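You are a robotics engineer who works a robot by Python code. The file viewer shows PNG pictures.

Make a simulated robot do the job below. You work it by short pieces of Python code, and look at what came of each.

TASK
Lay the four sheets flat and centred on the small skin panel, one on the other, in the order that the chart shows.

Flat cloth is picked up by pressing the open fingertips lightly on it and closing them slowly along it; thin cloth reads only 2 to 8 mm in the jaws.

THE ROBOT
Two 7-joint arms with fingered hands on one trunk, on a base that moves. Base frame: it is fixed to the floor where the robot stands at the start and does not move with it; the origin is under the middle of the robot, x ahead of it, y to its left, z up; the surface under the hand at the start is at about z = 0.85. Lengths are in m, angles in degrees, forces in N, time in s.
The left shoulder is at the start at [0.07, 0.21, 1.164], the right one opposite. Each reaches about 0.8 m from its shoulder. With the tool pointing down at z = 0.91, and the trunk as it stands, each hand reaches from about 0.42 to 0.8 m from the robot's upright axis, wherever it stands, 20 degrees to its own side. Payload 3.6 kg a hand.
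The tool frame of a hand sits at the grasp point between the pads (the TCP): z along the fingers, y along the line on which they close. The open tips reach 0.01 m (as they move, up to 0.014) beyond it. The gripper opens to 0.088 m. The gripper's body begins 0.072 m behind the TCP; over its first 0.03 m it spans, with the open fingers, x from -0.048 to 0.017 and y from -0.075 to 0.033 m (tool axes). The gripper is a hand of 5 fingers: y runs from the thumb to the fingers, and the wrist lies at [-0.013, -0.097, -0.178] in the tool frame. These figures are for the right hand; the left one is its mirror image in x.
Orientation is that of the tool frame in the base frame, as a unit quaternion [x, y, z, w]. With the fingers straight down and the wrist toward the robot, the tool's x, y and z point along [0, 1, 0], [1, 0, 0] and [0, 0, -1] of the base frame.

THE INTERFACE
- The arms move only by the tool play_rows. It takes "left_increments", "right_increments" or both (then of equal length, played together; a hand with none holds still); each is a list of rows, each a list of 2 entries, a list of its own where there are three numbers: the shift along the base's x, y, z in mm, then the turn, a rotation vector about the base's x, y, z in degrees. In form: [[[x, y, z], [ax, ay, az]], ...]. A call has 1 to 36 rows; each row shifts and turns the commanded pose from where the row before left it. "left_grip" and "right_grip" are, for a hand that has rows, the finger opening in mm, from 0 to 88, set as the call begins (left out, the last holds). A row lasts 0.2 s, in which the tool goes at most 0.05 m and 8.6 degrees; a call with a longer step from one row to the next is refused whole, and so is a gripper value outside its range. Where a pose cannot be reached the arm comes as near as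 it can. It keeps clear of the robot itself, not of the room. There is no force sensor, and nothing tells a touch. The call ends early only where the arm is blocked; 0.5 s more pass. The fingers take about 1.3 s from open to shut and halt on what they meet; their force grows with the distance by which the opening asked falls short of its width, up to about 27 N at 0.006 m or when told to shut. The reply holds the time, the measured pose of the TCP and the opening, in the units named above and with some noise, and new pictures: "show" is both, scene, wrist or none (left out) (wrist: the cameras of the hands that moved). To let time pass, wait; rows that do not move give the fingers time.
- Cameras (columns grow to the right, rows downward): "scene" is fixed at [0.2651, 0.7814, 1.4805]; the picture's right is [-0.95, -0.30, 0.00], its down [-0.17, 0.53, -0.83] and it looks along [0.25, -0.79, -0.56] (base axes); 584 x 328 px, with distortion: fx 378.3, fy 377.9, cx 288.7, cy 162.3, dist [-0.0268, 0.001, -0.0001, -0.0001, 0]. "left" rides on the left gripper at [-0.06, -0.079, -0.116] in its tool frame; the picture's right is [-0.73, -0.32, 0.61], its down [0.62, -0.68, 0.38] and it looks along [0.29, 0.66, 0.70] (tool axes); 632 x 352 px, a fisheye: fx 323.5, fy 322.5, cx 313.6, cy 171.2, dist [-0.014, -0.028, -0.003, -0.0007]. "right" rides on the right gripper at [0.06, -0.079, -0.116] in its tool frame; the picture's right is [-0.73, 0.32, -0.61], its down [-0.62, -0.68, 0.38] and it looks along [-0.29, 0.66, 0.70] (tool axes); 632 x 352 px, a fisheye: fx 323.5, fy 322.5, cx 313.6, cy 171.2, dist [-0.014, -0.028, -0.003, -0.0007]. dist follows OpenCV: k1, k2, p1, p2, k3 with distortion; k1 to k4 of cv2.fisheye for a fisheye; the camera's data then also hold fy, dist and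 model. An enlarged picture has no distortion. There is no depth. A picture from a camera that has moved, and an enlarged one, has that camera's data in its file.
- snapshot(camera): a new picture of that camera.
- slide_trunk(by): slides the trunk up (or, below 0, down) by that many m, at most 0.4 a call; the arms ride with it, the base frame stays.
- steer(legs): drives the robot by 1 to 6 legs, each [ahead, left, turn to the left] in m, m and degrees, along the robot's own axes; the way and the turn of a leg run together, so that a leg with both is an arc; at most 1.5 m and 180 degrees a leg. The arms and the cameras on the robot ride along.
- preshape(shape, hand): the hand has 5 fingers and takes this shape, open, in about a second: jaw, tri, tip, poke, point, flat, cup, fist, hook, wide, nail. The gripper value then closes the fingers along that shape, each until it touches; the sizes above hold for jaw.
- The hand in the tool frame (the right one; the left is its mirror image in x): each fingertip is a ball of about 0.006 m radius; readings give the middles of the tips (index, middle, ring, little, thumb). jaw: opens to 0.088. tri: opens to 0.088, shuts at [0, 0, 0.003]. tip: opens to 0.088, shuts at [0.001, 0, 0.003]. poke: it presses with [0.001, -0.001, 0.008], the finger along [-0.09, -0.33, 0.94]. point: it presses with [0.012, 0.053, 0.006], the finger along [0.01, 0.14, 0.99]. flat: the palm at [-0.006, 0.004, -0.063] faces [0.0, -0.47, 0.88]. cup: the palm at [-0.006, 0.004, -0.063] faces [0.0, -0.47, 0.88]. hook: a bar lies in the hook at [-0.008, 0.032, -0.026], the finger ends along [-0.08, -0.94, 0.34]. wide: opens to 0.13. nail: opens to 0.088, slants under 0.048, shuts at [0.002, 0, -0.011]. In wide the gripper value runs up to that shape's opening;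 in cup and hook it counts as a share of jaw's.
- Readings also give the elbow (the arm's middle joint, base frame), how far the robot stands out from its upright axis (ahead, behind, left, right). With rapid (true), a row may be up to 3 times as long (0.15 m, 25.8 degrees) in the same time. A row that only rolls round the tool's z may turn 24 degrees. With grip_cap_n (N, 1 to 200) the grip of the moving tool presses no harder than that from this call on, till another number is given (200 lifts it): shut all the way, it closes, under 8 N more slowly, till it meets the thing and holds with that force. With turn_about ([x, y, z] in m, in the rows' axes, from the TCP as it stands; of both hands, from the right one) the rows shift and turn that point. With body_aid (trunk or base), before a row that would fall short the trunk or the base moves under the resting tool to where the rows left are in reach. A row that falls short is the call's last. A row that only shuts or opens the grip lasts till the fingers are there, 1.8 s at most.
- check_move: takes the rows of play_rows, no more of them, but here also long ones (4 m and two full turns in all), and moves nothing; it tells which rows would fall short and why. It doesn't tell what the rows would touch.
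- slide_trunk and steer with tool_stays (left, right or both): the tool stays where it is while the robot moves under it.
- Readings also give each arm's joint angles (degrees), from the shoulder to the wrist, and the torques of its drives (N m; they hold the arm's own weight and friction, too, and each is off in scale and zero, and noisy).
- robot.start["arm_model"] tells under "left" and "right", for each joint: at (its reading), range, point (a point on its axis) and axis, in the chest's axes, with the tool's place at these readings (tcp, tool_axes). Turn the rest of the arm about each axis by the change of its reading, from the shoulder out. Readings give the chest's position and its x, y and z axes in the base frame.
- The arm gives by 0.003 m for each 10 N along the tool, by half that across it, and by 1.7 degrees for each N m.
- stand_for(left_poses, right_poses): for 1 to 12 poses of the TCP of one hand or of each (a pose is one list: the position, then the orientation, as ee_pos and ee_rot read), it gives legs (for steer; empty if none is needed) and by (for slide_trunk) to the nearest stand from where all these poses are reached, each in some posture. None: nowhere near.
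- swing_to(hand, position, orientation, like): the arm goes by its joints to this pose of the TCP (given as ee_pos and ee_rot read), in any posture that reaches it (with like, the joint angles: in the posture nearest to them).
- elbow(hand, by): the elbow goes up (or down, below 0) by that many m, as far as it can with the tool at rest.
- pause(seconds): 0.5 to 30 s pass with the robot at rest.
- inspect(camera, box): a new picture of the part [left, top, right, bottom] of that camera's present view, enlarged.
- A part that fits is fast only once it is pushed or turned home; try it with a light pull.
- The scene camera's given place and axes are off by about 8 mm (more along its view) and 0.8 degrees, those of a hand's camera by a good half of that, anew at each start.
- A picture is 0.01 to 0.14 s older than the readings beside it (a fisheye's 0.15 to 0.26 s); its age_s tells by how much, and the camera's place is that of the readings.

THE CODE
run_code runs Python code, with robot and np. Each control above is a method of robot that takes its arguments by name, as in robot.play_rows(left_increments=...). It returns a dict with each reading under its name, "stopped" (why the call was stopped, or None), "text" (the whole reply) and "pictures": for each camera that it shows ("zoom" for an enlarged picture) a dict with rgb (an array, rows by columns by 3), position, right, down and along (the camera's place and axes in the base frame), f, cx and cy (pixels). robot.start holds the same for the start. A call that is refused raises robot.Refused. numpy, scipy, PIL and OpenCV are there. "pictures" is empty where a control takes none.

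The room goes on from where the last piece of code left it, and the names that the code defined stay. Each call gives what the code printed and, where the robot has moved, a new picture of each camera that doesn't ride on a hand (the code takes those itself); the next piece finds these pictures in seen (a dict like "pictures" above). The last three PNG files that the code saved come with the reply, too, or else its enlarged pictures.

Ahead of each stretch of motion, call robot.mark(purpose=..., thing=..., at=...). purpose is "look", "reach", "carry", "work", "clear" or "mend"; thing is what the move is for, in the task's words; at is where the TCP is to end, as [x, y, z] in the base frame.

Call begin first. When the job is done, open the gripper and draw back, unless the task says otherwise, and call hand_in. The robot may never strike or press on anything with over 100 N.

Request:
begin()

```text
The code runs in /workdir/runs/start0.
t: 0.0
left_ee_pos: [0.4354, 0.1694, 1.1699]
left_ee_rot: [0.707, 0.707, -0.001, 0.0]
left_gripper_width: 0.0879
left_shape: jaw
left_fingertips: [[-0.0049, 0.0491, 0.002], [0.0094, 0.0505, 0.0032], [0.023, 0.0498, -0.0002], [0.0358, 0.0477, -0.0155], [0.0, -0.05, 0.001]]
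left_joint angles: [-16.0, 135.8, 43.5, 125.8, 101.7, -60.8, 67.9]
left_joint torques: [9.31, 5.5, 5.32, -5.5, -0.41, 0.15, -0.02]
left_elbow: [0.1562, 0.4119, 1.3873]
right_ee_pos: [0.4636, -0.3118, 1.1363]
right_ee_rot: [0.707, 0.708, -0.001, -0.001]
right_gripper_width: 0.0878
right_shape: jaw
right_fingertips: [[0.0051, 0.0486, 0.0019], [-0.0087, 0.0495, 0.003], [-0.0221, 0.0496, 0.0], [-0.0357, 0.048, -0.0162], [0.0001, -0.0499, 0.0008]]
right_joint angles: [-4.5, 120.4, 18.2, 120.1, -82.2, 55.9, -136.6]
right_joint torques: [4.64, 9.35, 3.89, -3.88, -0.39, -0.54, 0.0]
right_elbow: [0.1088, -0.4706, 1.3245]
trunk travel left (down, up): [-0.7, 0.24]
robot x, y, heading: [0.0019, 0.0003, -0.0]
stands out: [0.527, 0.267, 0.485, 0.55]
chest position: [0.001, -0.0008, 1.1645]
chest axes: [[1.0, 0.0, -0.0018], [0.0, 1.0, 0.0004], [0.0018, -0.0004, 1.0]]
at 0 s; pictures: scene
```

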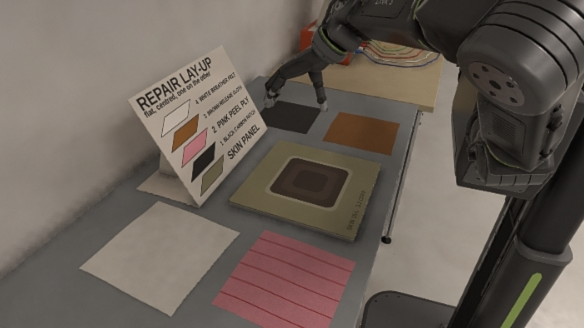

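```python
from PIL import Image
import cv2, json
print({k:(v if k not in('pictures','arm_model') else None) for k,v in robot.start.items() if k!='text'})
print(robot.start['arm_model'])
def sv(p,name,s=1):
    im=Image.fromarray(p['rgb'])
    if s!=1: im=im.resize((int(im.width*s),int(im.height*s)),Image.LANCZOS)
    im.save(name)
z=robot.inspect(camera='scene',box=[120,35,280,215]); sv(z['pictures']['zoom'],'chart.png')
L0=robot.snapshot(camera='left')['pictures']['left']; sv(L0,'l.png',2)
R0=robot.snapshot(camera='right')['pictures']['right']; sv(R0,'r.png',2)
print({k:v for k,v in L0.items() if k!='rgb'})
print({k:v for k,v in R0.items() if k!='rgb'})
print({k:v for k,v in z['pictures']['zoom'].items() if k!='rgb'},z['pictures']['zoom']['rgb'].shape)
```

```text
{'stopped': None, 't': 0.0, 'left_ee_pos': [0.4354, 0.1694, 1.1699], 'left_ee_rot': [0.707, 0.707, -0.001, 0.0], 'left_gripper_width': 0.0879, 'left_shape': 'jaw', 'left_fingertips': [[-0.0049, 0.0491, 0.002], [0.0094, 0.0505, 0.0032], [0.023, 0.0498, -0.0002], [0.0358, 0.0477, -0.0155], [0.0, -0.05, 0.001]], 'left_joint angles': [-16.0, 135.8, 43.5, 125.8, 101.7, -60.8, 67.9], 'left_joint torques': [9.31, 5.5, 5.32, -5.5, -0.41, 0.15, -0.02], 'left_elbow': [0.1562, 0.4119, 1.3873], 'right_ee_pos': [0.4636, -0.3118, 1.1363], 'right_ee_rot': [0.707, 0.708, -0.001, -0.001], 'right_gripper_width': 0.0878, 'right_shape': 'jaw', 'right_fingertips': [[0.0051, 0.0486, 0.0019], [-0.0087, 0.0495, 0.003], [-0.0221, 0.0496, 0.0], [-0.0357, 0.048, -0.0162], [0.0001, -0.0499, 0.0008]], 'right_joint angles': [-4.5, 120.4, 18.2, 120.1, -82.2, 55.9, -136.6], 'right_joint torques': [4.64, 9.35, 3.89, -3.88, -0.39, -0.54, 0.0], 'right_elbow': [0.1088, -0.4706, 1.3245], 'trunk travel left (down, up)': [-0.7, 0.24], 'robot x, y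, heading': [0.0019, 0.0003, -0.0], 'stands out': [0.527, 0.267, 0.485, 0.55], 'chest position': [0.001, -0.0008, 1.1645], 'chest axes': [[1.0, 0.0, -0.0018], [0.0, 1.0, 0.0004], [0.0018, -0.0004, 1.0]], 'pictures': None, 'arm_model': None}
{'left': {'at': [-16.05, 135.77, 43.45, 125.82, 101.74, -60.76, 67.87], 'range': [[-66.0, 170.0], [-23.0, 147.0], [-147.0, 147.0], [2.0, 144.0], [-164.0, 164.0], [-81.0, 81.0], [-172.0, 172.0]], 'point': [[0.0679, 0.1429, 0.0002], [0.0679, 0.2108, 0.0002], [0.086, 0.275, 0.0636], [0.1525, 0.4105, 0.2191], [0.2232, 0.3433, 0.222], [0.3337, 0.1833, 0.1843], [0.3669, 0.1834, 0.1405]], 'axis': [[0.0, -1.0, 0.0004], [0.9615, -0.0001, -0.2747], [-0.1969, -0.6978, -0.6887], [0.5221, 0.5199, -0.6761], [-0.5577, 0.8079, 0.1906], [-0.738, -0.3775, -0.5593], [-0.6039, -0.0003, 0.7971]], 'slides': [False, False, False, False, False, False, False], 'tcp': [0.431, 0.1708, 0.0067], 'tool_axes': [[-0.0009, 1.0, -0.0003], [1.0, 0.0009, 0.0026], [0.0026, -0.0003, -1.0]]}, 'right': {'at': [-4.54, 120.35, 18.18, 120.07, -82.22, 55.89, -136.61], 'range': [[-66.0, 170.0], [-23.0, 147.0], [-147.0, 147.0], [2.0, 144.0], [-164.0, 164.0], [-81.0, 81.0], [-172.0, 172.0]], 'point': [[0.0679, -0.1418, 0.0003], [0.0679, -0.2098, 0.0004], [0.0715, -0.2892, 0.0468], [0.1081, -0.4698, 0.1607], [0.1995, -0.4363, 0.1684], [0.3615, -0.3236, 0.1518], [0.3947, -0.3237, 0.1079]], 'axis': [[0.0, -1.0, 0.0004], [-0.997, 0.0, 0.0775], [0.0391, -0.8627, 0.5041], [-0.2476, 0.4804, 0.8414], [0.8182, 0.5688, -0.084], [-0.5476, 0.7265, -0.4151], [0.6038, -0.0003, -0.7971]], 'slides': [False, False, False, False, False, False, False], 'tcp': [0.4588, -0.3111, -0.0258], 'tool_axes': [[0.0, 1.0, -0.0004], [1.0, 0.0, 0.0025], [0.0025, -0.0004, -1.0]]}}
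{'position': array([0.3553, 0.1086, 1.285 ]), 'right': array([-0.3232, -0.7256, -0.6076]), 'down': array([-0.6823,  0.6235, -0.3817]), 'along': array([ 0.6557,  0.2912, -0.6966]), 'f': 323.5, 'cx': 313.6, 'cy': 171.2, 'fy': 322.5, 'dist': array([-0.014 , -0.028 , -0.003 , -0.0007]), 'model': 'fisheye', 'age_s': 0.216}
{'position': array([ 0.384 , -0.2502,  1.2523]), 'right': array([ 0.3226, -0.7263,  0.607 ]), 'down': array([-0.6818, -0.6231, -0.3832]), 'along': array([ 0.6565, -0.2903, -0.6962]), 'f': 323.5, 'cx': 313.6, 'cy': 171.2, 'fy': 322.5, 'dist': array([-0.014 , -0.028 , -0.003 , -0.0007]), 'model': 'fisheye', 'age_s': 0.2}
{'position': array([0.2651, 0.7814, 1.4805]), 'right': array([-0.9524, -0.305 ,  0.    ]), 'down': array([-0.1709,  0.5338, -0.8282]), 'along': array([ 0.2526, -0.7887, -0.5605]), 'f': 681.9, 'cx': 453.1, 'cy': 231.5, 'age_s': 0.027} (327, 584, 3)
at 0 s; pictures: chart.png, l.png, r.png
```

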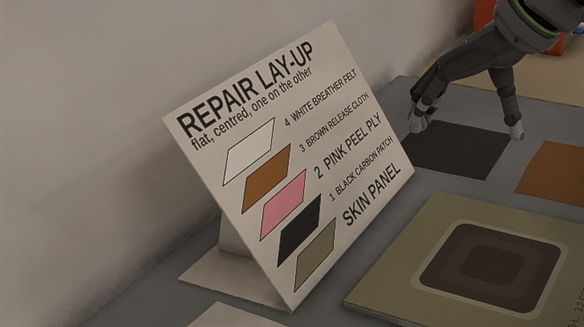

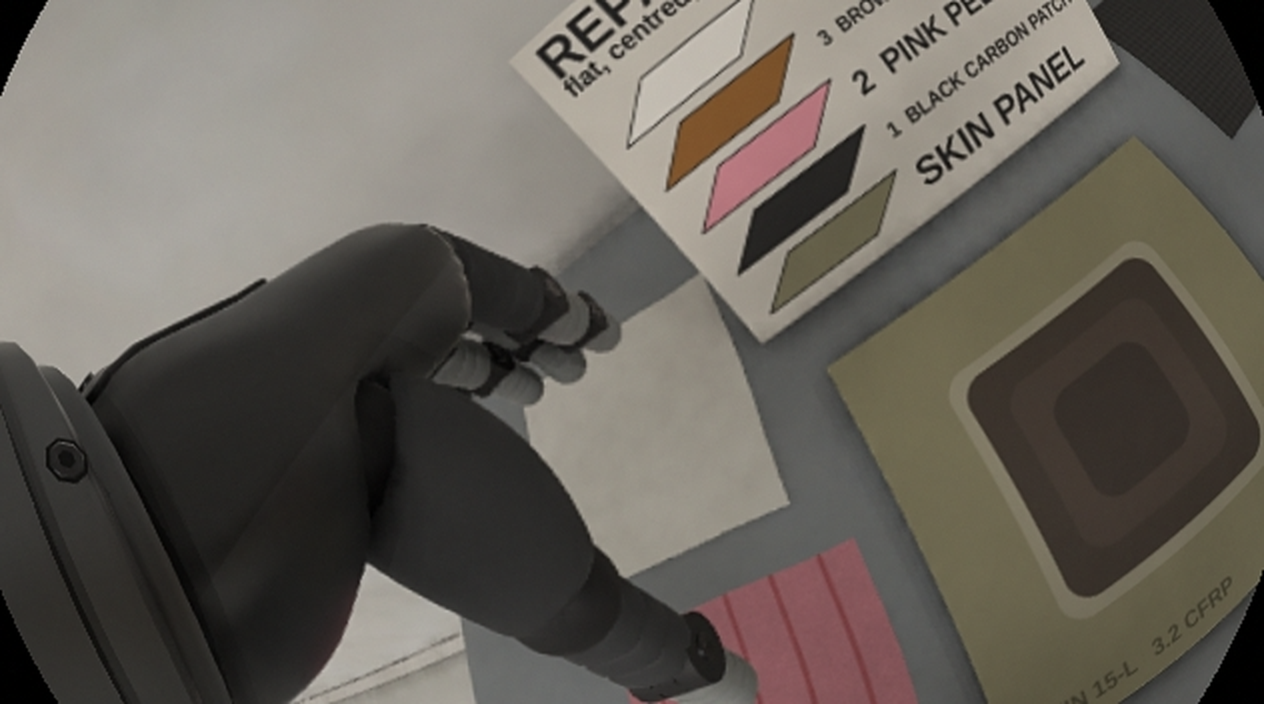

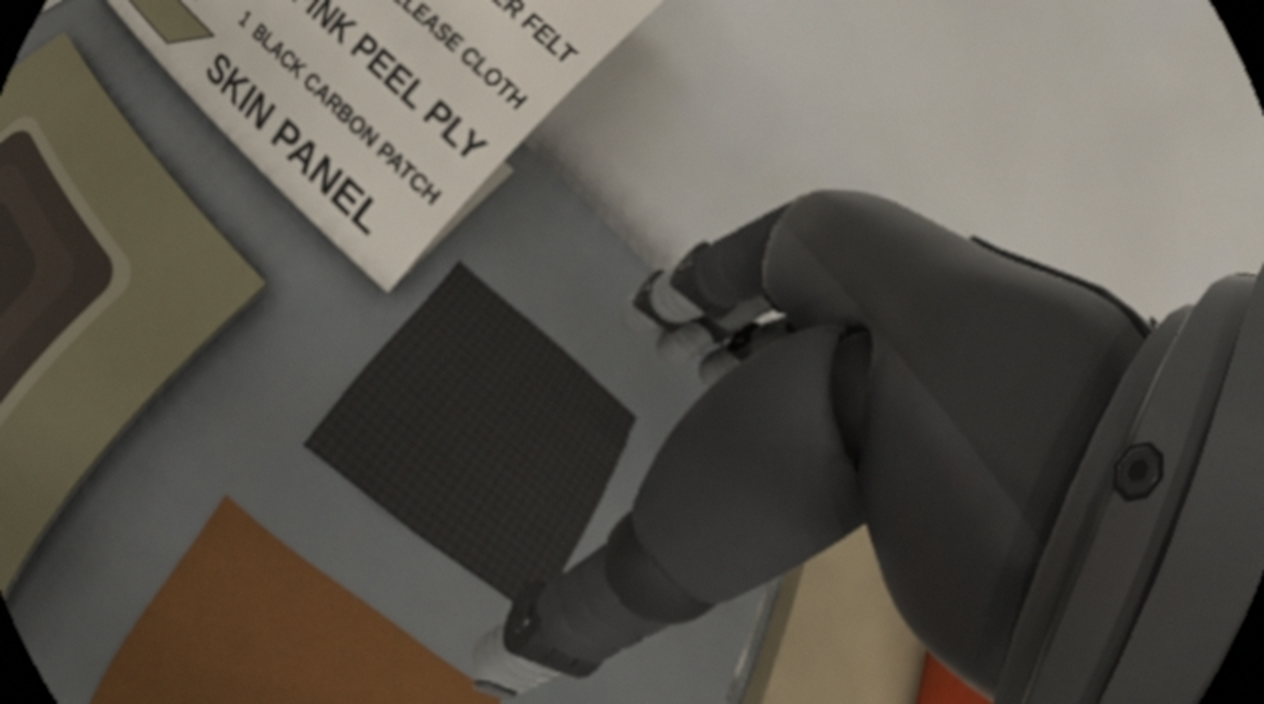

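```python
S0=robot.snapshot(camera='scene')['pictures']['scene']
print({k:v for k,v in S0.items() if k!='rgb'})
def ray(p,u,v):
    fx=p['f']; fy=p.get('fy',fx)
    K=np.array([[fx,0,p['cx']],[0,fy,p['cy']],[0,0,1.]])
    pt=np.array([[[u,v]]],float)
    if p.get('model')=='fisheye':
        n=cv2.fisheye.undistortPoints(pt,K,np.array(p['dist'],float))[0,0]
    elif p.get('dist') is not None:
        n=cv2.undistortPoints(pt,K,np.array(p['dist'],float))[0,0]
    else: n=np.array([(u-p['cx'])/fx,(v-p['cy'])/fy])
    d=n[0]*np.array(p['right'])+n[1]*np.array(p['down'])+np.array(p['along'])
    return np.array(p['position']),d/np.linalg.norm(d)
def onz(p,u,v,z=0.85):
    o,d=ray(p,u,v); return o+d*(z-o[2])/d[2]
def proj(p,X):
    X=np.atleast_2d(np.array(X,float))-np.array(p['position'])
    C=np.stack([X@np.array(p['right']),X@np.array(p['down']),X@np.array(p['along'])],1)
    fx=p['f']; fy=p.get('fy',fx)
    if p.get('model')=='fisheye':
        r=np.hypot(C[:,0],C[:,1]); th=np.arctan2(r,C[:,2]); k=p['dist']
        td=th*(1+k[0]*th**2+k[1]*th**4+k[2]*th**6+k[3]*th**8)
        s=td/np.maximum(r,1e-9); a=C[:,0]*s;b=C[:,1]*s
    else:
        a=C[:,0]/C[:,2]; b=C[:,1]/C[:,2]
        if p.get('dist') is not None:
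            k=p['dist']; r2=a*a+b*b; s=1+k[0]*r2+k[1]*r2**2
            a,b=a*s+2*k[2]*a*b+k[3]*(r2+2*a*a), b*s+k[2]*(r2+2*b*b)+2*k[3]*a*b
    return np.stack([a*fx+p['cx'],b*fy+p['cy']],1)
def tri(*obs):
    A=np.zeros((3,3));b=np.zeros(3)
    for p,u,v in obs:
        o,d=ray(p,u,v); M=np.eye(3)-np.outer(d,d);A+=M;b+=M@o
    X=np.linalg.solve(A,b)
    return X,[round(float(np.linalg.norm(np.cross(X-ray(*q)[0],ray(*q)[1]))),4) for q in obs]
def ortho(p,x0,x1,y0,y1,z=0.85,res=0.001,grid=0.05,name=None,gain=1.0):
    # top view: up = +x, left = +y
    xs=np.arange(x1,x0,-res); ys=np.arange(y1,y0,-res)
    XX,YY=np.meshgrid(xs,ys,indexing='ij')
    uv=proj(p,np.stack([XX.ravel(),YY.ravel(),np.full(XX.size,z)],1)).astype(np.float32)
    im=cv2.remap(p['rgb'],uv[:,0].reshape(XX.shape),uv[:,1].reshape(XX.shape),cv2.INTER_CUBIC)
    im=np.clip(im.astype(float)*gain,0,255).astype(np.uint8).copy()
    if grid:
        for x in np.arange(np.ceil(x0/grid)*grid,x1,grid):
            r=int(round((x1-x)/res)); 
            for y in np.arange(np.ceil(y0/grid)*grid,y1,grid):
                c=int(round((y1-y)/res)); cv2.drawMarker(im,(c,r),(0,255,255),cv2.MARKER_CROSS,6,1)
            cv2.putText(im,'%.2f'%x,(0,r),0,0.4,(255,255,0))
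        for y in np.arange(np.ceil(y0/grid)*grid,y1,grid):
            c=int(round((y1-y)/res)); cv2.putText(im,'%.2f'%y,(c-15,10),0,0.35,(255,255,0))
    if name: Image.fromarray(im).save(name)
    return im
ortho(S0,0.2,0.9,-0.6,0.6,name='o_s.png',gain=1.4)
ortho(L0,0.2,0.9,-0.6,0.6,name='o_l.png',gain=1.4)
ortho(R0,0.2,0.9,-0.6,0.6,name='o_r.png',gain=1.4)
```

```text
{'position': array([0.2651, 0.7814, 1.4805]), 'right': array([-0.9524, -0.305 ,  0.    ]), 'down': array([-0.1709,  0.5338, -0.8282]), 'along': array([ 0.2526, -0.7887, -0.5605]), 'f': 378.3, 'cx': 288.7, 'cy': 162.3, 'fy': 377.9, 'dist': array([-0.0268,  0.001 , -0.0001, -0.0001,  0.    ]), 'model': 'radial', 'age_s': 0.027}
at 0 s; pictures: o_s.png, o_l.png, o_r.png
```

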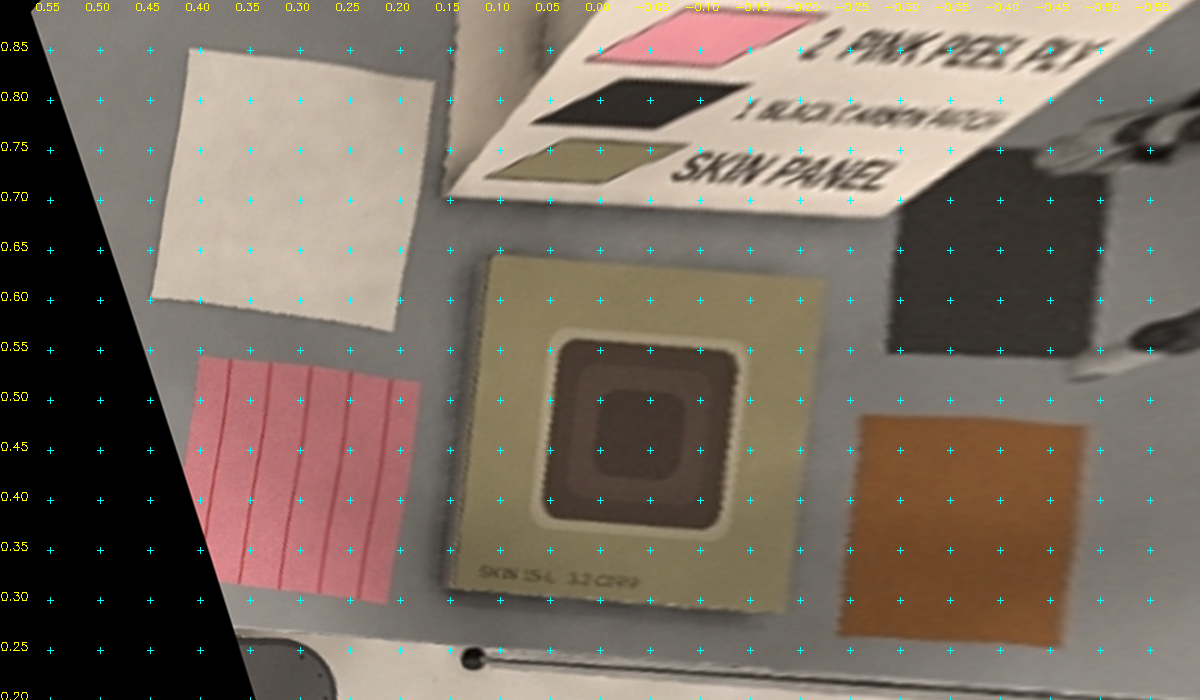

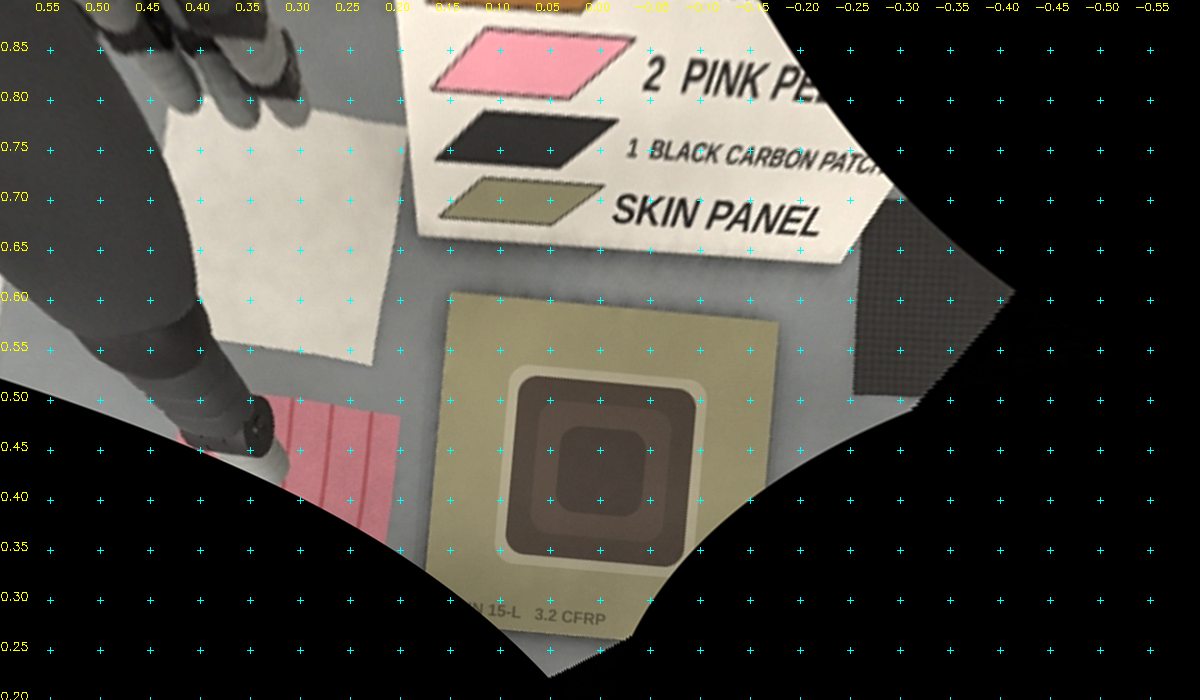

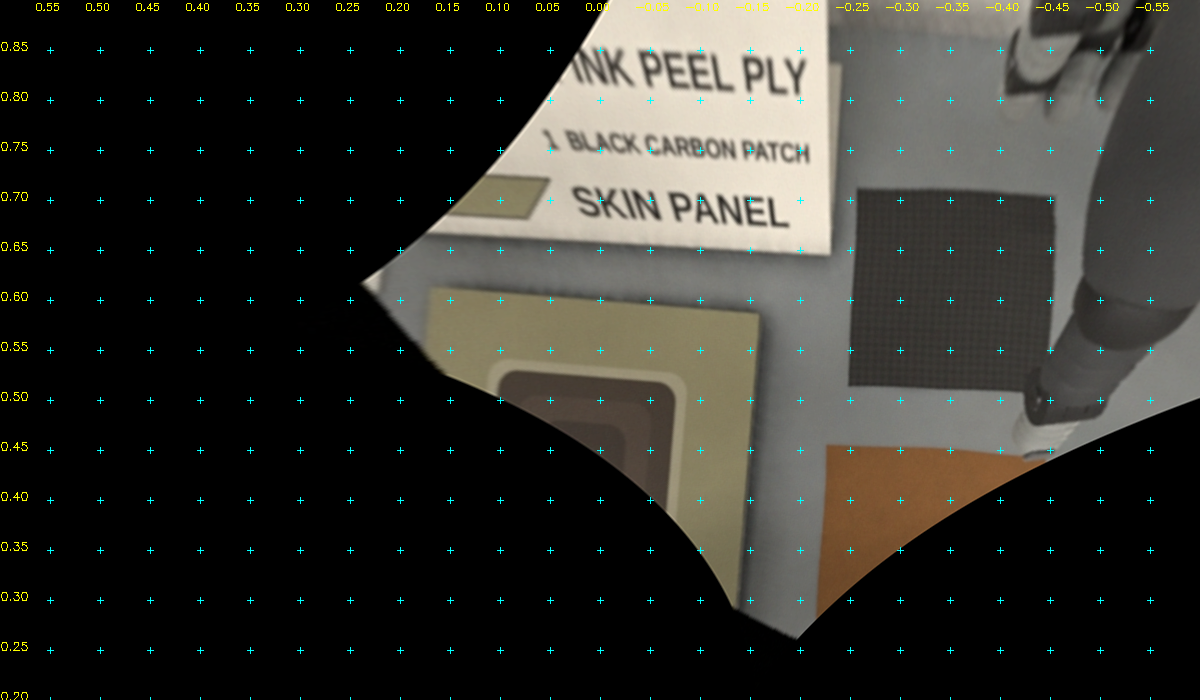

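```python
def zoom(cam,box,name=None,s=2,gain=1.3):
    p=robot.inspect(camera=cam,box=box)['pictures']['zoom']
    if name:
        im=Image.fromarray(np.clip(p['rgb']*gain,0,255).astype(np.uint8)); im=im.resize((im.width*s,im.height*s),Image.BICUBIC); im.save(name)
    return p
Z1=zoom('scene',[215,130,395,250],'z1.png')
Z2=zoom('scene',[240,60,420,165],'z2.png')
Z3=zoom('scene',[70,185,370,328],'z3.png')
st=robot.start
from scipy.spatial.transform import Rotation as Rot
tipsR=np.array(st['right_ee_pos'])+Rot.from_quat(st['right_ee_rot']).apply(st['right_fingertips'])
tipsL=np.array(st['left_ee_pos'])+Rot.from_quat(st['left_ee_rot']).apply(st['left_fingertips'])
print(proj(Z2,tipsR)*2); print(proj(R0,tipsR)*2); print(proj(L0,tipsL)*2)
```

```text
[[ 529.10837527  -69.7788164 ]
 [ 533.9389645   -76.17081514]
 [ 540.49800788  -90.51635625]
 [ 551.83901438 -131.84847827]
 [ 737.76504931  -55.97882513]]
[[664.99159735 317.71800268]
 [696.87926091 347.15392144]
 [734.83043676 370.97752234]
 [804.35116312 383.19940692]
 [545.21825457 653.32288113]]
[[587.85461821 312.16169389]
 [554.72685963 341.88580274]
 [516.15226004 367.677288  ]
 [450.87162794 380.76188928]
 [710.31672168 649.14416877]]
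at 0 s; pictures: z1.png, z2.png, z3.png
```

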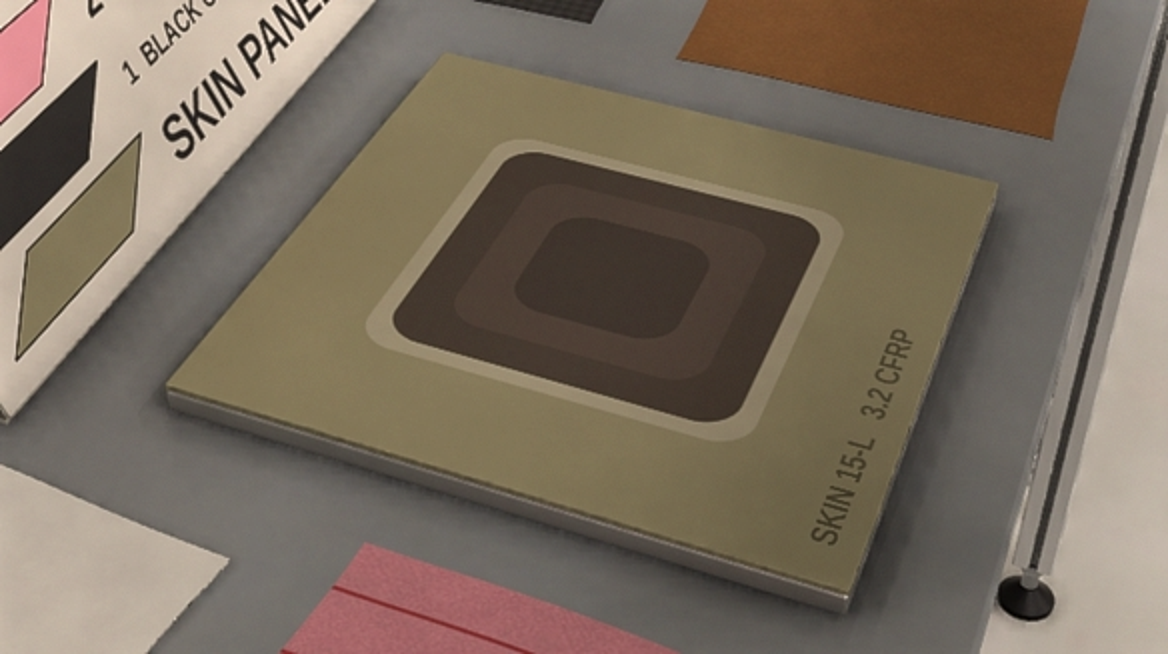

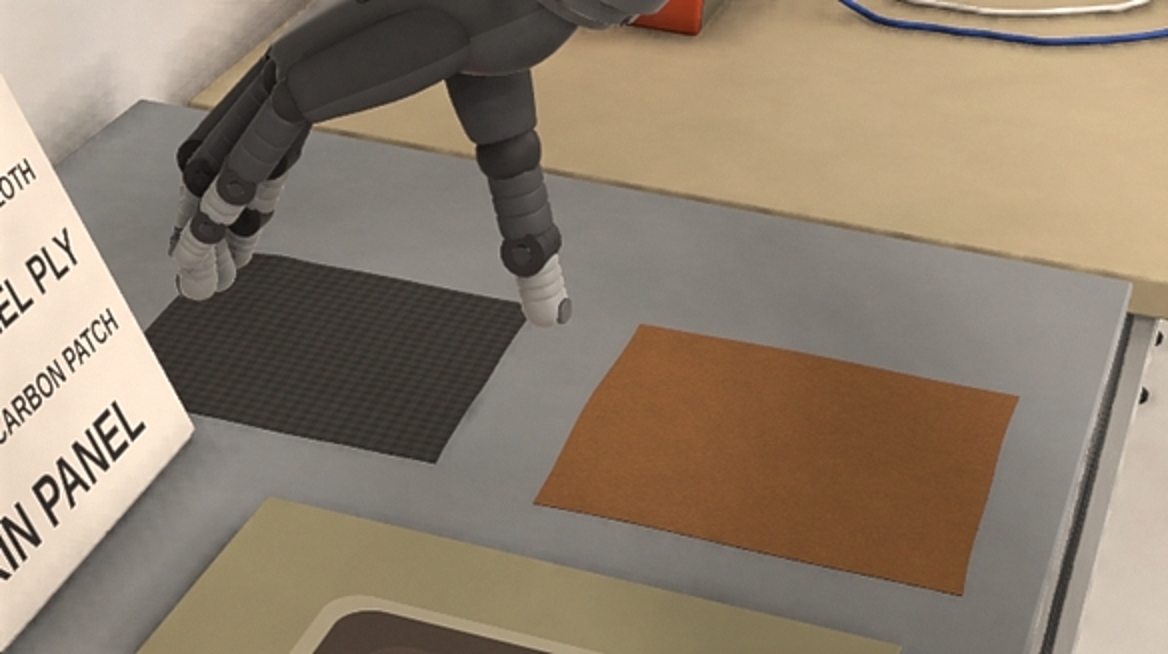

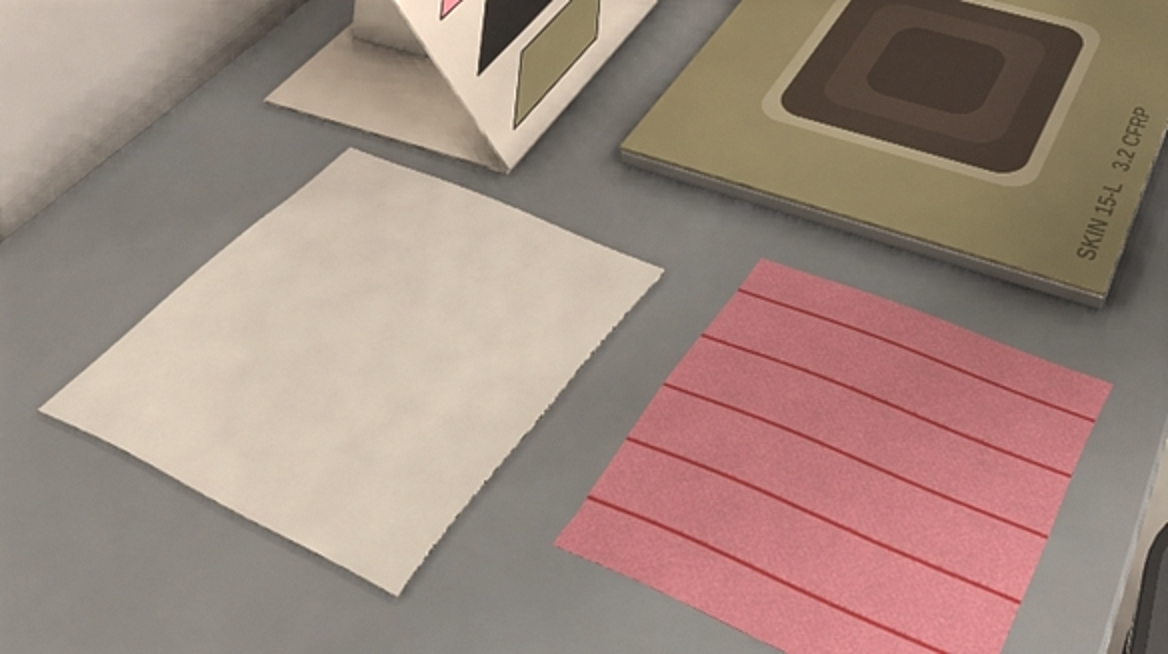

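```python
print(proj(Z2,tipsL)*2)
ZL1=zoom('left',[330,40,632,210],'zl1.png')
ZL2=zoom('left',[280,190,600,352],'zl2.png')
ZR1=zoom('right',[40,110,340,352],'zr1.png')
for p in (ZL1,ZL2,ZR1): print({k:v for k,v in p.items() if k!='rgb'},p['rgb'].shape)
```

```text
[[257.98629314 285.11400803]
 [238.11577201 307.89205969]
 [224.7125105  317.28358747]
 [215.12025777 289.19340257]
 [571.86135721 333.45133497]]
{'position': array([0.3553, 0.1086, 1.285 ]), 'right': array([-0.3232, -0.7256, -0.6076]), 'down': array([-0.6823,  0.6235, -0.3817]), 'along': array([ 0.6557,  0.2912, -0.6966]), 'f': 268.3, 'cx': 56.4, 'cy': 575.3, 'age_s': 0.216} (632, 632, 3)
{'position': array([0.3553, 0.1086, 1.285 ]), 'right': array([-0.3232, -0.7256, -0.6076]), 'down': array([-0.6823,  0.6235, -0.3817]), 'along': array([ 0.6557,  0.2912, -0.6966]), 'f': 279.3, 'cx': 32.7, 'cy': 32.7, 'age_s': 0.216} (632, 632, 3)
{'position': array([ 0.384 , -0.2502,  1.2523]), 'right': array([ 0.3226, -0.7263,  0.607 ]), 'down': array([-0.6818, -0.6231, -0.3832]), 'along': array([ 0.6565, -0.2903, -0.6962]), 'f': 382.6, 'cx': 596.5, 'cy': 170.2, 'age_s': 0.2} (632, 632, 3)
at 0 s; pictures: zl1.png, zl2.png, zr1.png
```

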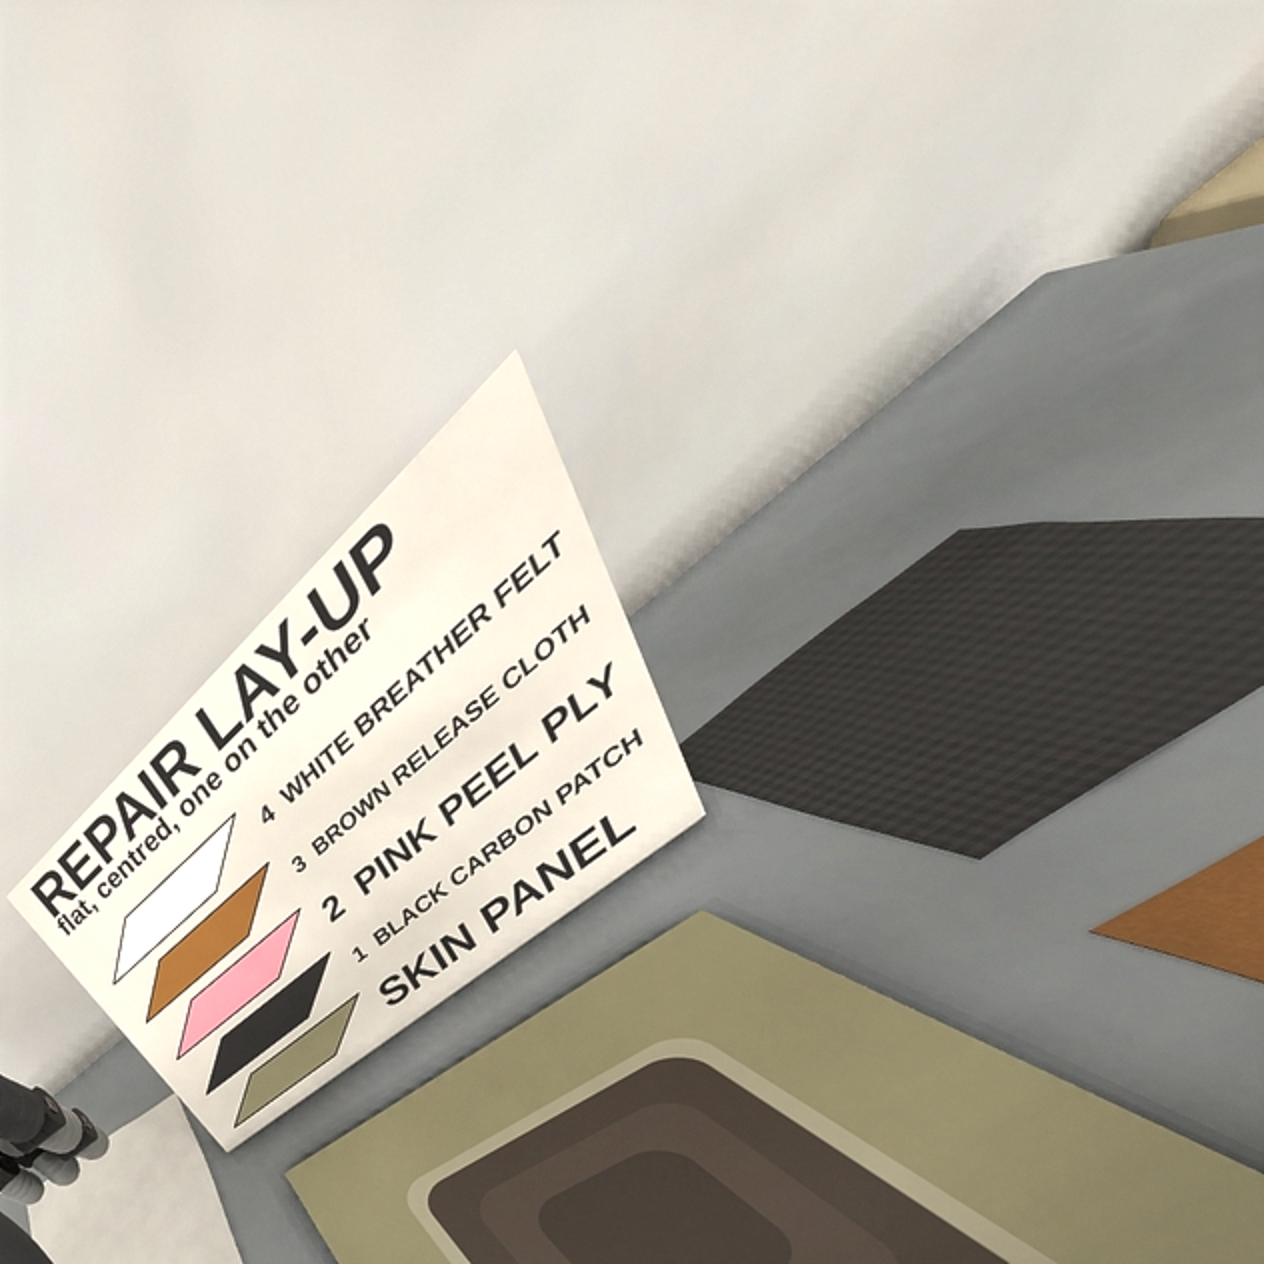

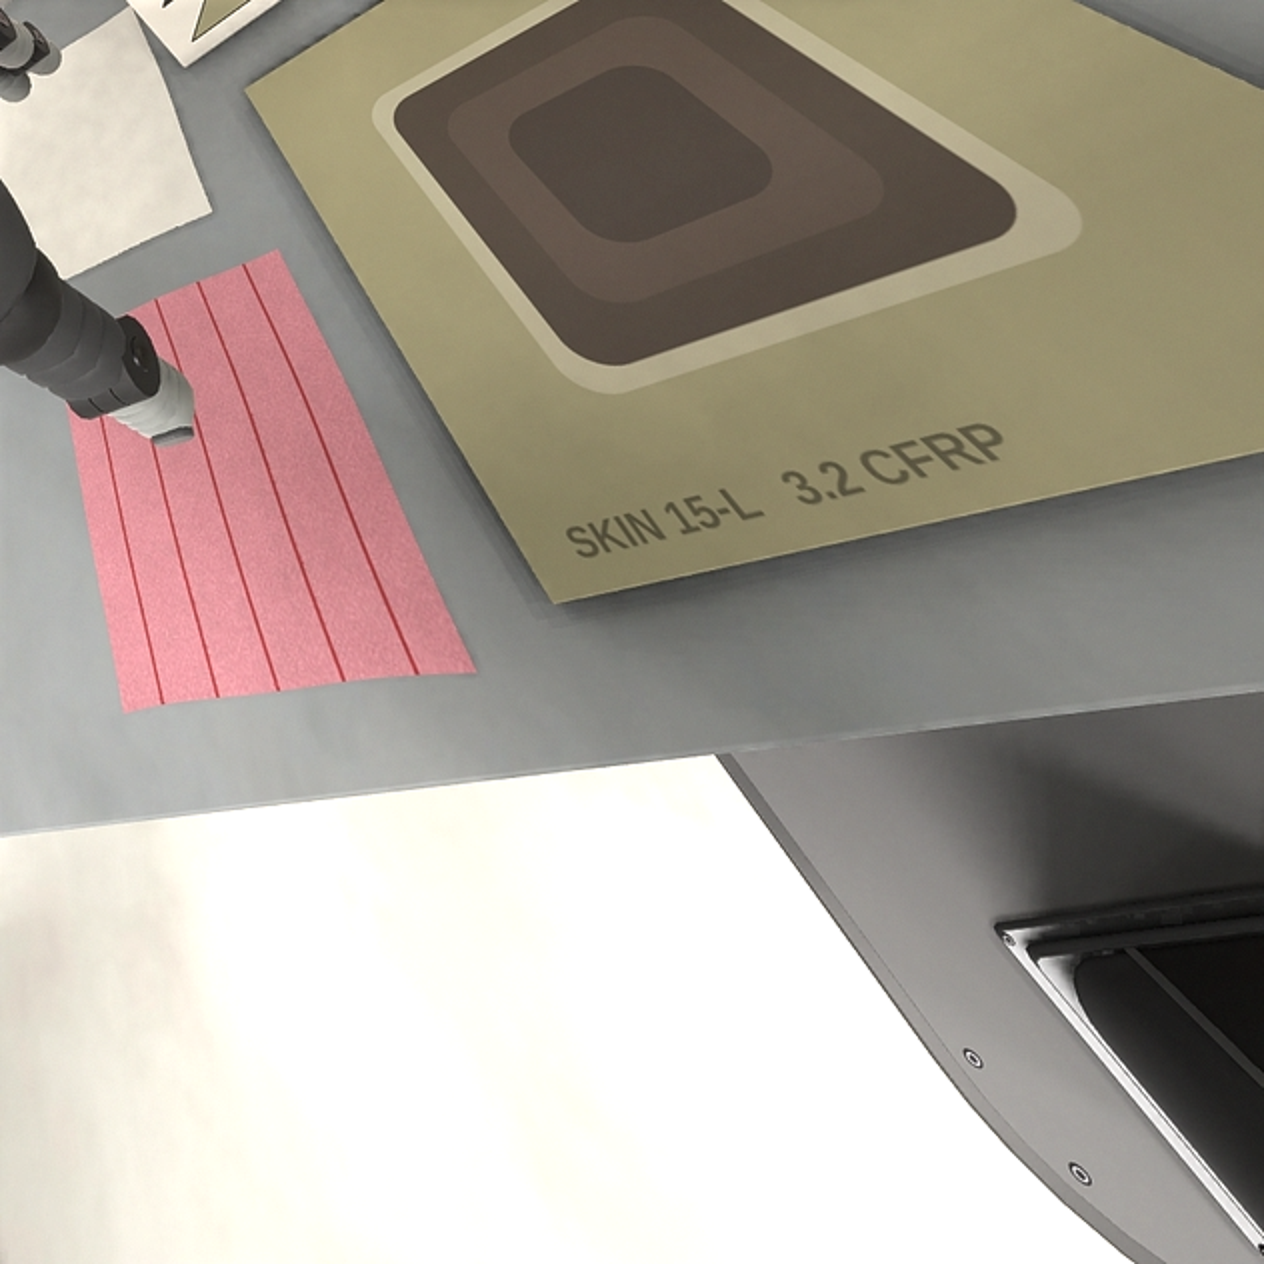

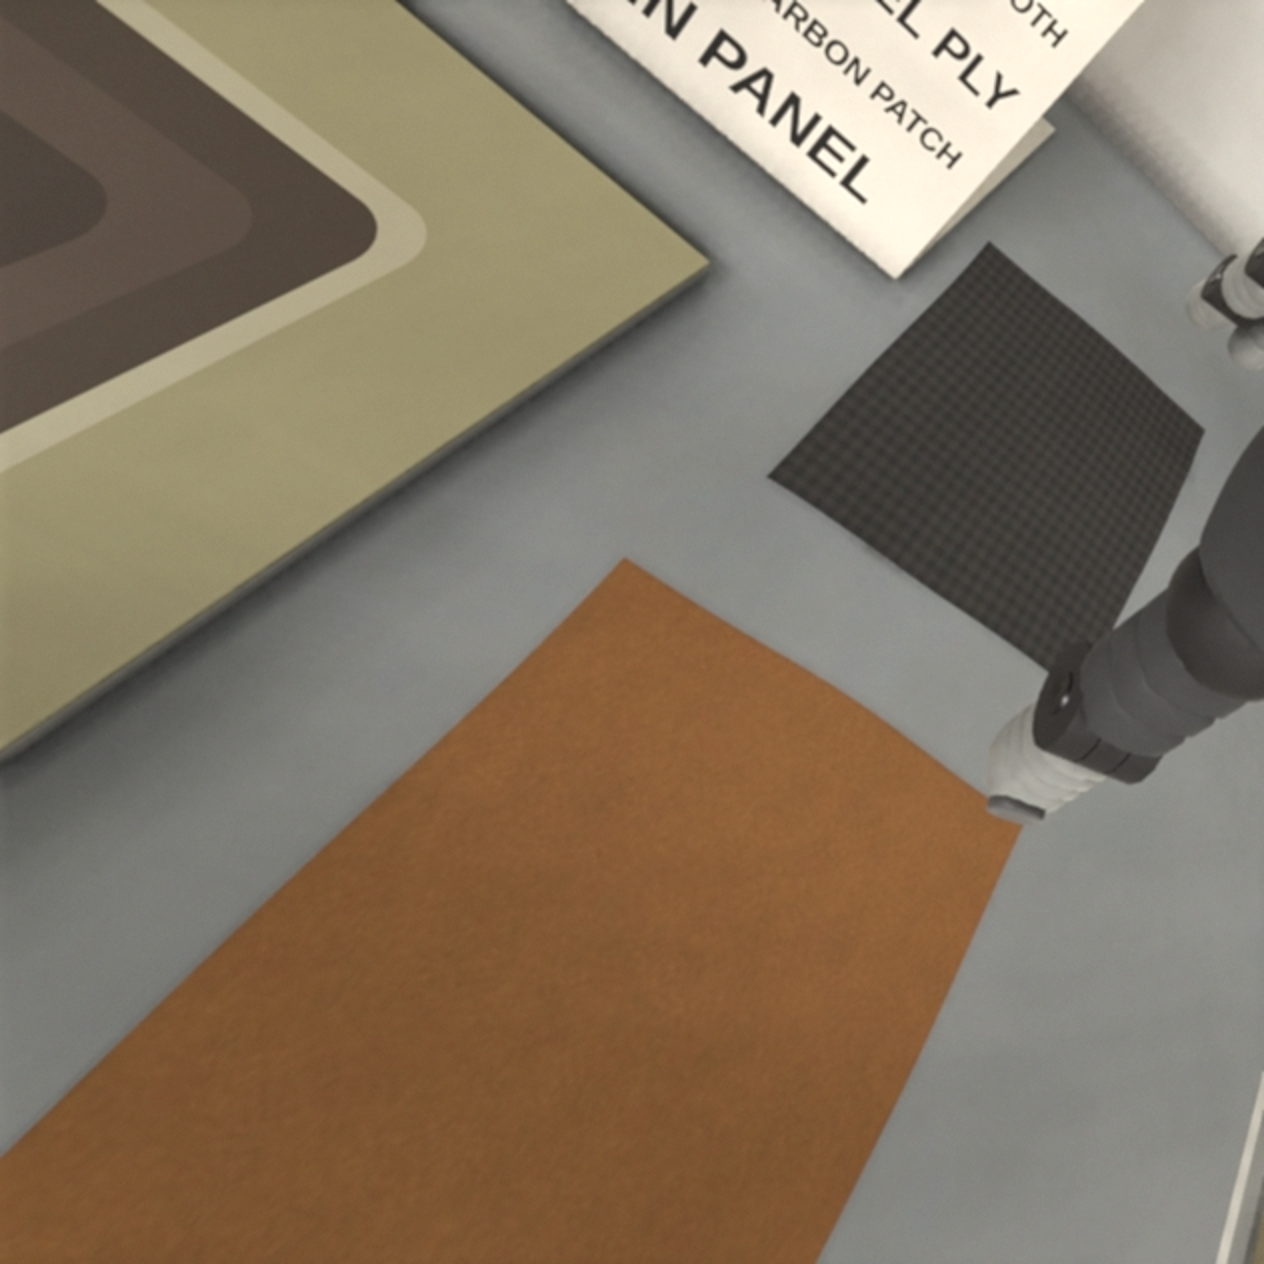

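```python
from scipy.optimize import least_squares
ZC=z['pictures']['zoom']
def h(U,V,s=2): return ((U+0.5)/s-0.5,(V+0.5)/s-0.5)
cam_of={id(Z1):'S',id(Z2):'S',id(Z3):'S',id(ZC):'S',id(S0):'S',id(ZL1):'L',id(ZL2):'L',id(L0):'L',id(ZR1):'R',id(R0):'R'}
OBS={
'P_fl':[(Z1,166,385),(Z3,621,151),(ZL1,286,1172),(ZL2,245,90),(R0,66,33)],
'P_fr':[(Z1,444,53),(Z2,270,497),(ZL1,702,911),(ZR1,710,262)],
'P_nl':[(Z1,848,595),(ZL2,555,603)],
'P_nr':[(Z1,998,185)],
'B_nl':[(Z2,436,463),(ZL1,981,858),(ZR1,768,476)],
'B_fl':[(ZR1,989,241)],
'B_fr':[(ZL1,960,530),(ZR1,1205,431)],
'O_fl':[(Z2,534,503),(Z1,677,58),(ZL1,1089,931),(ZR1,625,557)],
'O_fr':[(Z2,641,324)],'O_nl':[(Z2,962,595),(Z1,1053,139)],'O_nr':[(Z2,1019,397)],
'K_fr':[(Z3,762,258),(Z1,364,543),(ZL2,277,250)],'K_nr':[(Z3,1113,385),(ZL2,477,672)],'K_fl':[(Z3,555,545)],'K_nl':[(ZL2,123,712)],
'W_nr':[(Z3,664,270),(Z1,230,559),(ZL2,212,212)],'W_fr':[(Z3,351,148)],'W_fl':[(Z3,38,410)],'W_nl':[(Z3,399,596)],
'C_bl':[(Z3,509,170),(ZL1,228,1151),(ZL2,186,66)],'C_br':[(Z2,193,432),(ZL1,705,814),(ZR1,895,278)],
'C_tl':[(ZL1,7,895),(ZC,324.5,234.5)],'C_tr':[(ZL1,517,349),(ZC,666.5,42.5)],
'T_fr':[(Z2,141,100),(ZL1,1045,273)],'T_nr':[(Z2,1131,283)],
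}
KN=[(Z2,546,307,tipsL[4],0.002),(Z2,197,281,tipsL[2],0.003),(L0,600,330,tipsL[0],0.002),(L0,565,362,tipsL[1],0.002),(L0,523,385,tipsL[2],0.002),(ZL2,172,418,tipsL[4],0.002),(ZR1,1018,785,tipsR[4],0.002),(ZR1,1212,305,tipsR[0],0.002),(ZR1,1252,346,tipsR[1],0.002)]
def corr(p,d):
    # d: shift (camera axes) and rotation (camera axes)
    A=np.stack([p['right'],p['down'],p['along']],1)
    q=dict(p); q['position']=np.array(p['position'])+A@d[:3]
    B=A@Rot.from_rotvec(d[3:]).as_matrix()
    q['right'],q['down'],q['along']=B[:,0],B[:,1],B[:,2]
    return q
def camn(p): return cam_of[id(p)]
def solve(OBS,KN,extra=None,verbose=True):
    names=list(OBS)
    X0=[onz(o[0][0],*h(*o[0][1:]),z=0.85 if n not in('C_tl','C_tr') else 1.1) for n,o in OBS.items()]
    x0=np.concatenate([np.zeros(18),[0.85,0.865],np.ravel(X0)])
    def res(x,det=False):
        D={'S':x[:6],'L':x[6:12],'R':x[12:18]}; zt,zp=x[18:20]; X=x[20:].reshape(-1,3); r=[]
        r+=list(D['S']/np.array([.006,.006,.012,.011,.011,.011]))
        for c in 'LR': r+=list(D[c]/np.array([.004,.004,.005,.007,.007,.007]))
        r.append((zt-0.85)/0.005)
        for n,Xi in zip(names,X):
            for p,U,V in OBS[n]:
                e=proj(corr(p,D[camn(p)]),Xi)[0]-h(U,V); r+=list(e/0.8)
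                if det and np.abs(e).max()>1.2: print(n,camn(p),e.round(1))
            if n[0]=='P': r.append((Xi[2]-zp)/0.0003)
            elif n[0] in 'BOK': r.append((Xi[2]-zt-0.002)/0.001)
            elif n[0]=='W': r.append((Xi[2]-zt-0.004)/0.002)
            elif n[0]=='T': r.append((Xi[2]-zt)/0.001)
        for p,U,V,Xk,s in KN:
            o,d=ray(corr(p,D[camn(p)]),*h(U,V)); e=np.cross(Xk-o,d); r+=list(e/s)
            if det: print('tip',camn(p),np.linalg.norm(e).round(4))
        if extra: r+=extra(D,zt,zp,dict(zip(names,X)))
        return np.array(r)
    s=least_squares(res,x0,x_scale=0.01)
    x=s.x; cov=np.linalg.inv(s.jac.T@s.jac); sd=np.sqrt(np.diag(cov))
    if verbose:
        res(x,True); print('cost',s.cost,'zt,zp',x[18:20],sd[18:20])
        for i,c in enumerate('SLR'): print(c,(x[6*i:6*i+3]*1000).round(1),np.degrees(x[6*i+3:6*i+6]).round(2))
        for i,n in enumerate(names): print(n,x[20+3*i:23+3*i].round(4),sd[20+3*i:23+3*i].round(4))
    return {'S':x[:6],'L':x[6:12],'R':x[12:18]},x[18],x[19],dict(zip(names,x[20:].reshape(-1,3)))
D,zt,zp,PT=solve(OBS,KN)
```

```text
P_fl S [-0.3 -1.6]
tip S 0.0019
tip S 0.0005
tip L 0.0011
tip L 0.0006
tip L 0.0016
tip L 0.0021
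tip R 0.0036
tip R 0.0015
tip R 0.0003
cost 20.94722926432778 zt,zp [0.85019021 0.86600483] [0.00243156 0.00235922]
S [-0.2  2.1 -1.8] [-0.72  0.84 -0.87]
L [-3.5 -5.6  7. ] [ 0.2  -0.08 -0.47]
R [7.  0.1 5.2] [ 0.08 -0.2  -0.  ]
P_fl [0.6093 0.1471 0.866 ] [0.0021 0.0015 0.0024]
P_fr [ 0.583  -0.1691  0.8661] [0.0021 0.0015 0.0024]
P_nl [0.2929 0.1744 0.8659] [0.0016 0.0016 0.0024]
P_nr [ 0.2669 -0.1414  0.866 ] [0.0019 0.003  0.0024]
B_nl [ 0.5188 -0.2541  0.8521] [0.002  0.0017 0.0025]
B_fl [ 0.7156 -0.2623  0.8522] [0.0034 0.0022 0.0026]
B_fr [ 0.7071 -0.4593  0.852 ] [0.0034 0.0031 0.0027]
O_fl [ 0.4608 -0.2319  0.852 ] [0.0018 0.0016 0.0024]
O_fr [ 0.4478 -0.4482  0.8522] [0.0026 0.0042 0.0026]
O_nl [ 0.2431 -0.218   0.8522] [0.002  0.0034 0.0026]
O_nr [ 0.2308 -0.4328  0.8522] [0.0025 0.0048 0.0026]
K_fr [0.4941 0.1985 0.8527] [0.0017 0.0016 0.0025]
K_nr [0.2777 0.2268 0.8523] [0.0017 0.0018 0.0025]
K_fl [0.5211 0.4128 0.8522] [0.0023 0.0027 0.0026]
K_nl [0.3063 0.4432 0.8522] [0.0022 0.0034 0.0026]
W_nr [0.5439 0.2271 0.8545] [0.0019 0.0018 0.0026]
W_fr [0.7805 0.1915 0.8542] [0.0039 0.0033 0.0031]
W_fl [0.8154 0.4266 0.8542] [0.0045 0.0034 0.0031]
W_nl [0.577  0.4616 0.8542] [0.0028 0.0031 0.0031]
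C_bl [0.6725 0.1791 0.8557] [0.0025 0.0018 0.0028]
C_br [ 0.6476 -0.236   0.8561] [0.0025 0.0018 0.0026]
C_tl [0.8183 0.17   1.1167] [0.0033 0.002  0.002 ]
C_tr [ 0.7911 -0.2408  1.1157] [0.0045 0.0039 0.0023]
T_fr [ 0.8463 -0.6707  0.8499] [0.0045 0.0049 0.0026]
T_nr [ 0.1755 -0.6085  0.8502] [0.003  0.0064 0.0026]
at 0 s; pictures: none, as the robot has not moved
```

```python
def C(p,c): return corr(p,D[c])
for s in 'PBOKW':
    ks=[k for k in PT if k[0]==s]
    d={k[2:]:PT[k] for k in ks}
    for a,b in (('nl','fl'),('nr','fr'),('nr','nl'),('fr','fl')):
        if a in d and b in d:
            v=d[b]-d[a]; print(s,a,b,round(np.linalg.norm(v),4),round(np.degrees(np.arctan2(v[1],v[0])),1))
    if len(d)==4: print(' centre',np.mean(list(d.values()),0).round(4))
ortho(C(S0,'S'),0.15,0.9,-0.6,0.6,z=0.852,name='o_s.png',gain=1.4)
zz=zoom('scene',[300,150,584,328],'z4.png')
zz=zoom('scene',[0,0,584,328],'z5.png')
```

```text
P nl fl 0.3175 -4.9
P nr fr 0.3173 -5.0
P nr nl 0.3169 85.3
P fr fl 0.3172 85.3
 centre [0.438  0.0027 0.866 ]
B nl fl 0.197 -2.4
B fr fl 0.1972 87.5
O nl fl 0.2181 -3.7
O nr fr 0.2175 -4.1
O nr nl 0.2152 86.7
O fr fl 0.2166 86.6
 centre [ 0.3456 -0.3327  0.8521]
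K nl fl 0.2169 -8.1
K nr fr 0.2183 -7.4
K nr nl 0.2183 82.5
K fr fl 0.216 82.8
 centre [0.3998 0.3203 0.8524]
W nl fl 0.241 -8.3
W nr fr 0.2393 -8.6
W nr nl 0.2368 82.0
W fr fl 0.2378 81.6
 centre [0.6792 0.3267 0.8543]
at 0 s; pictures: o_s.png, z4.png, z5.png
```

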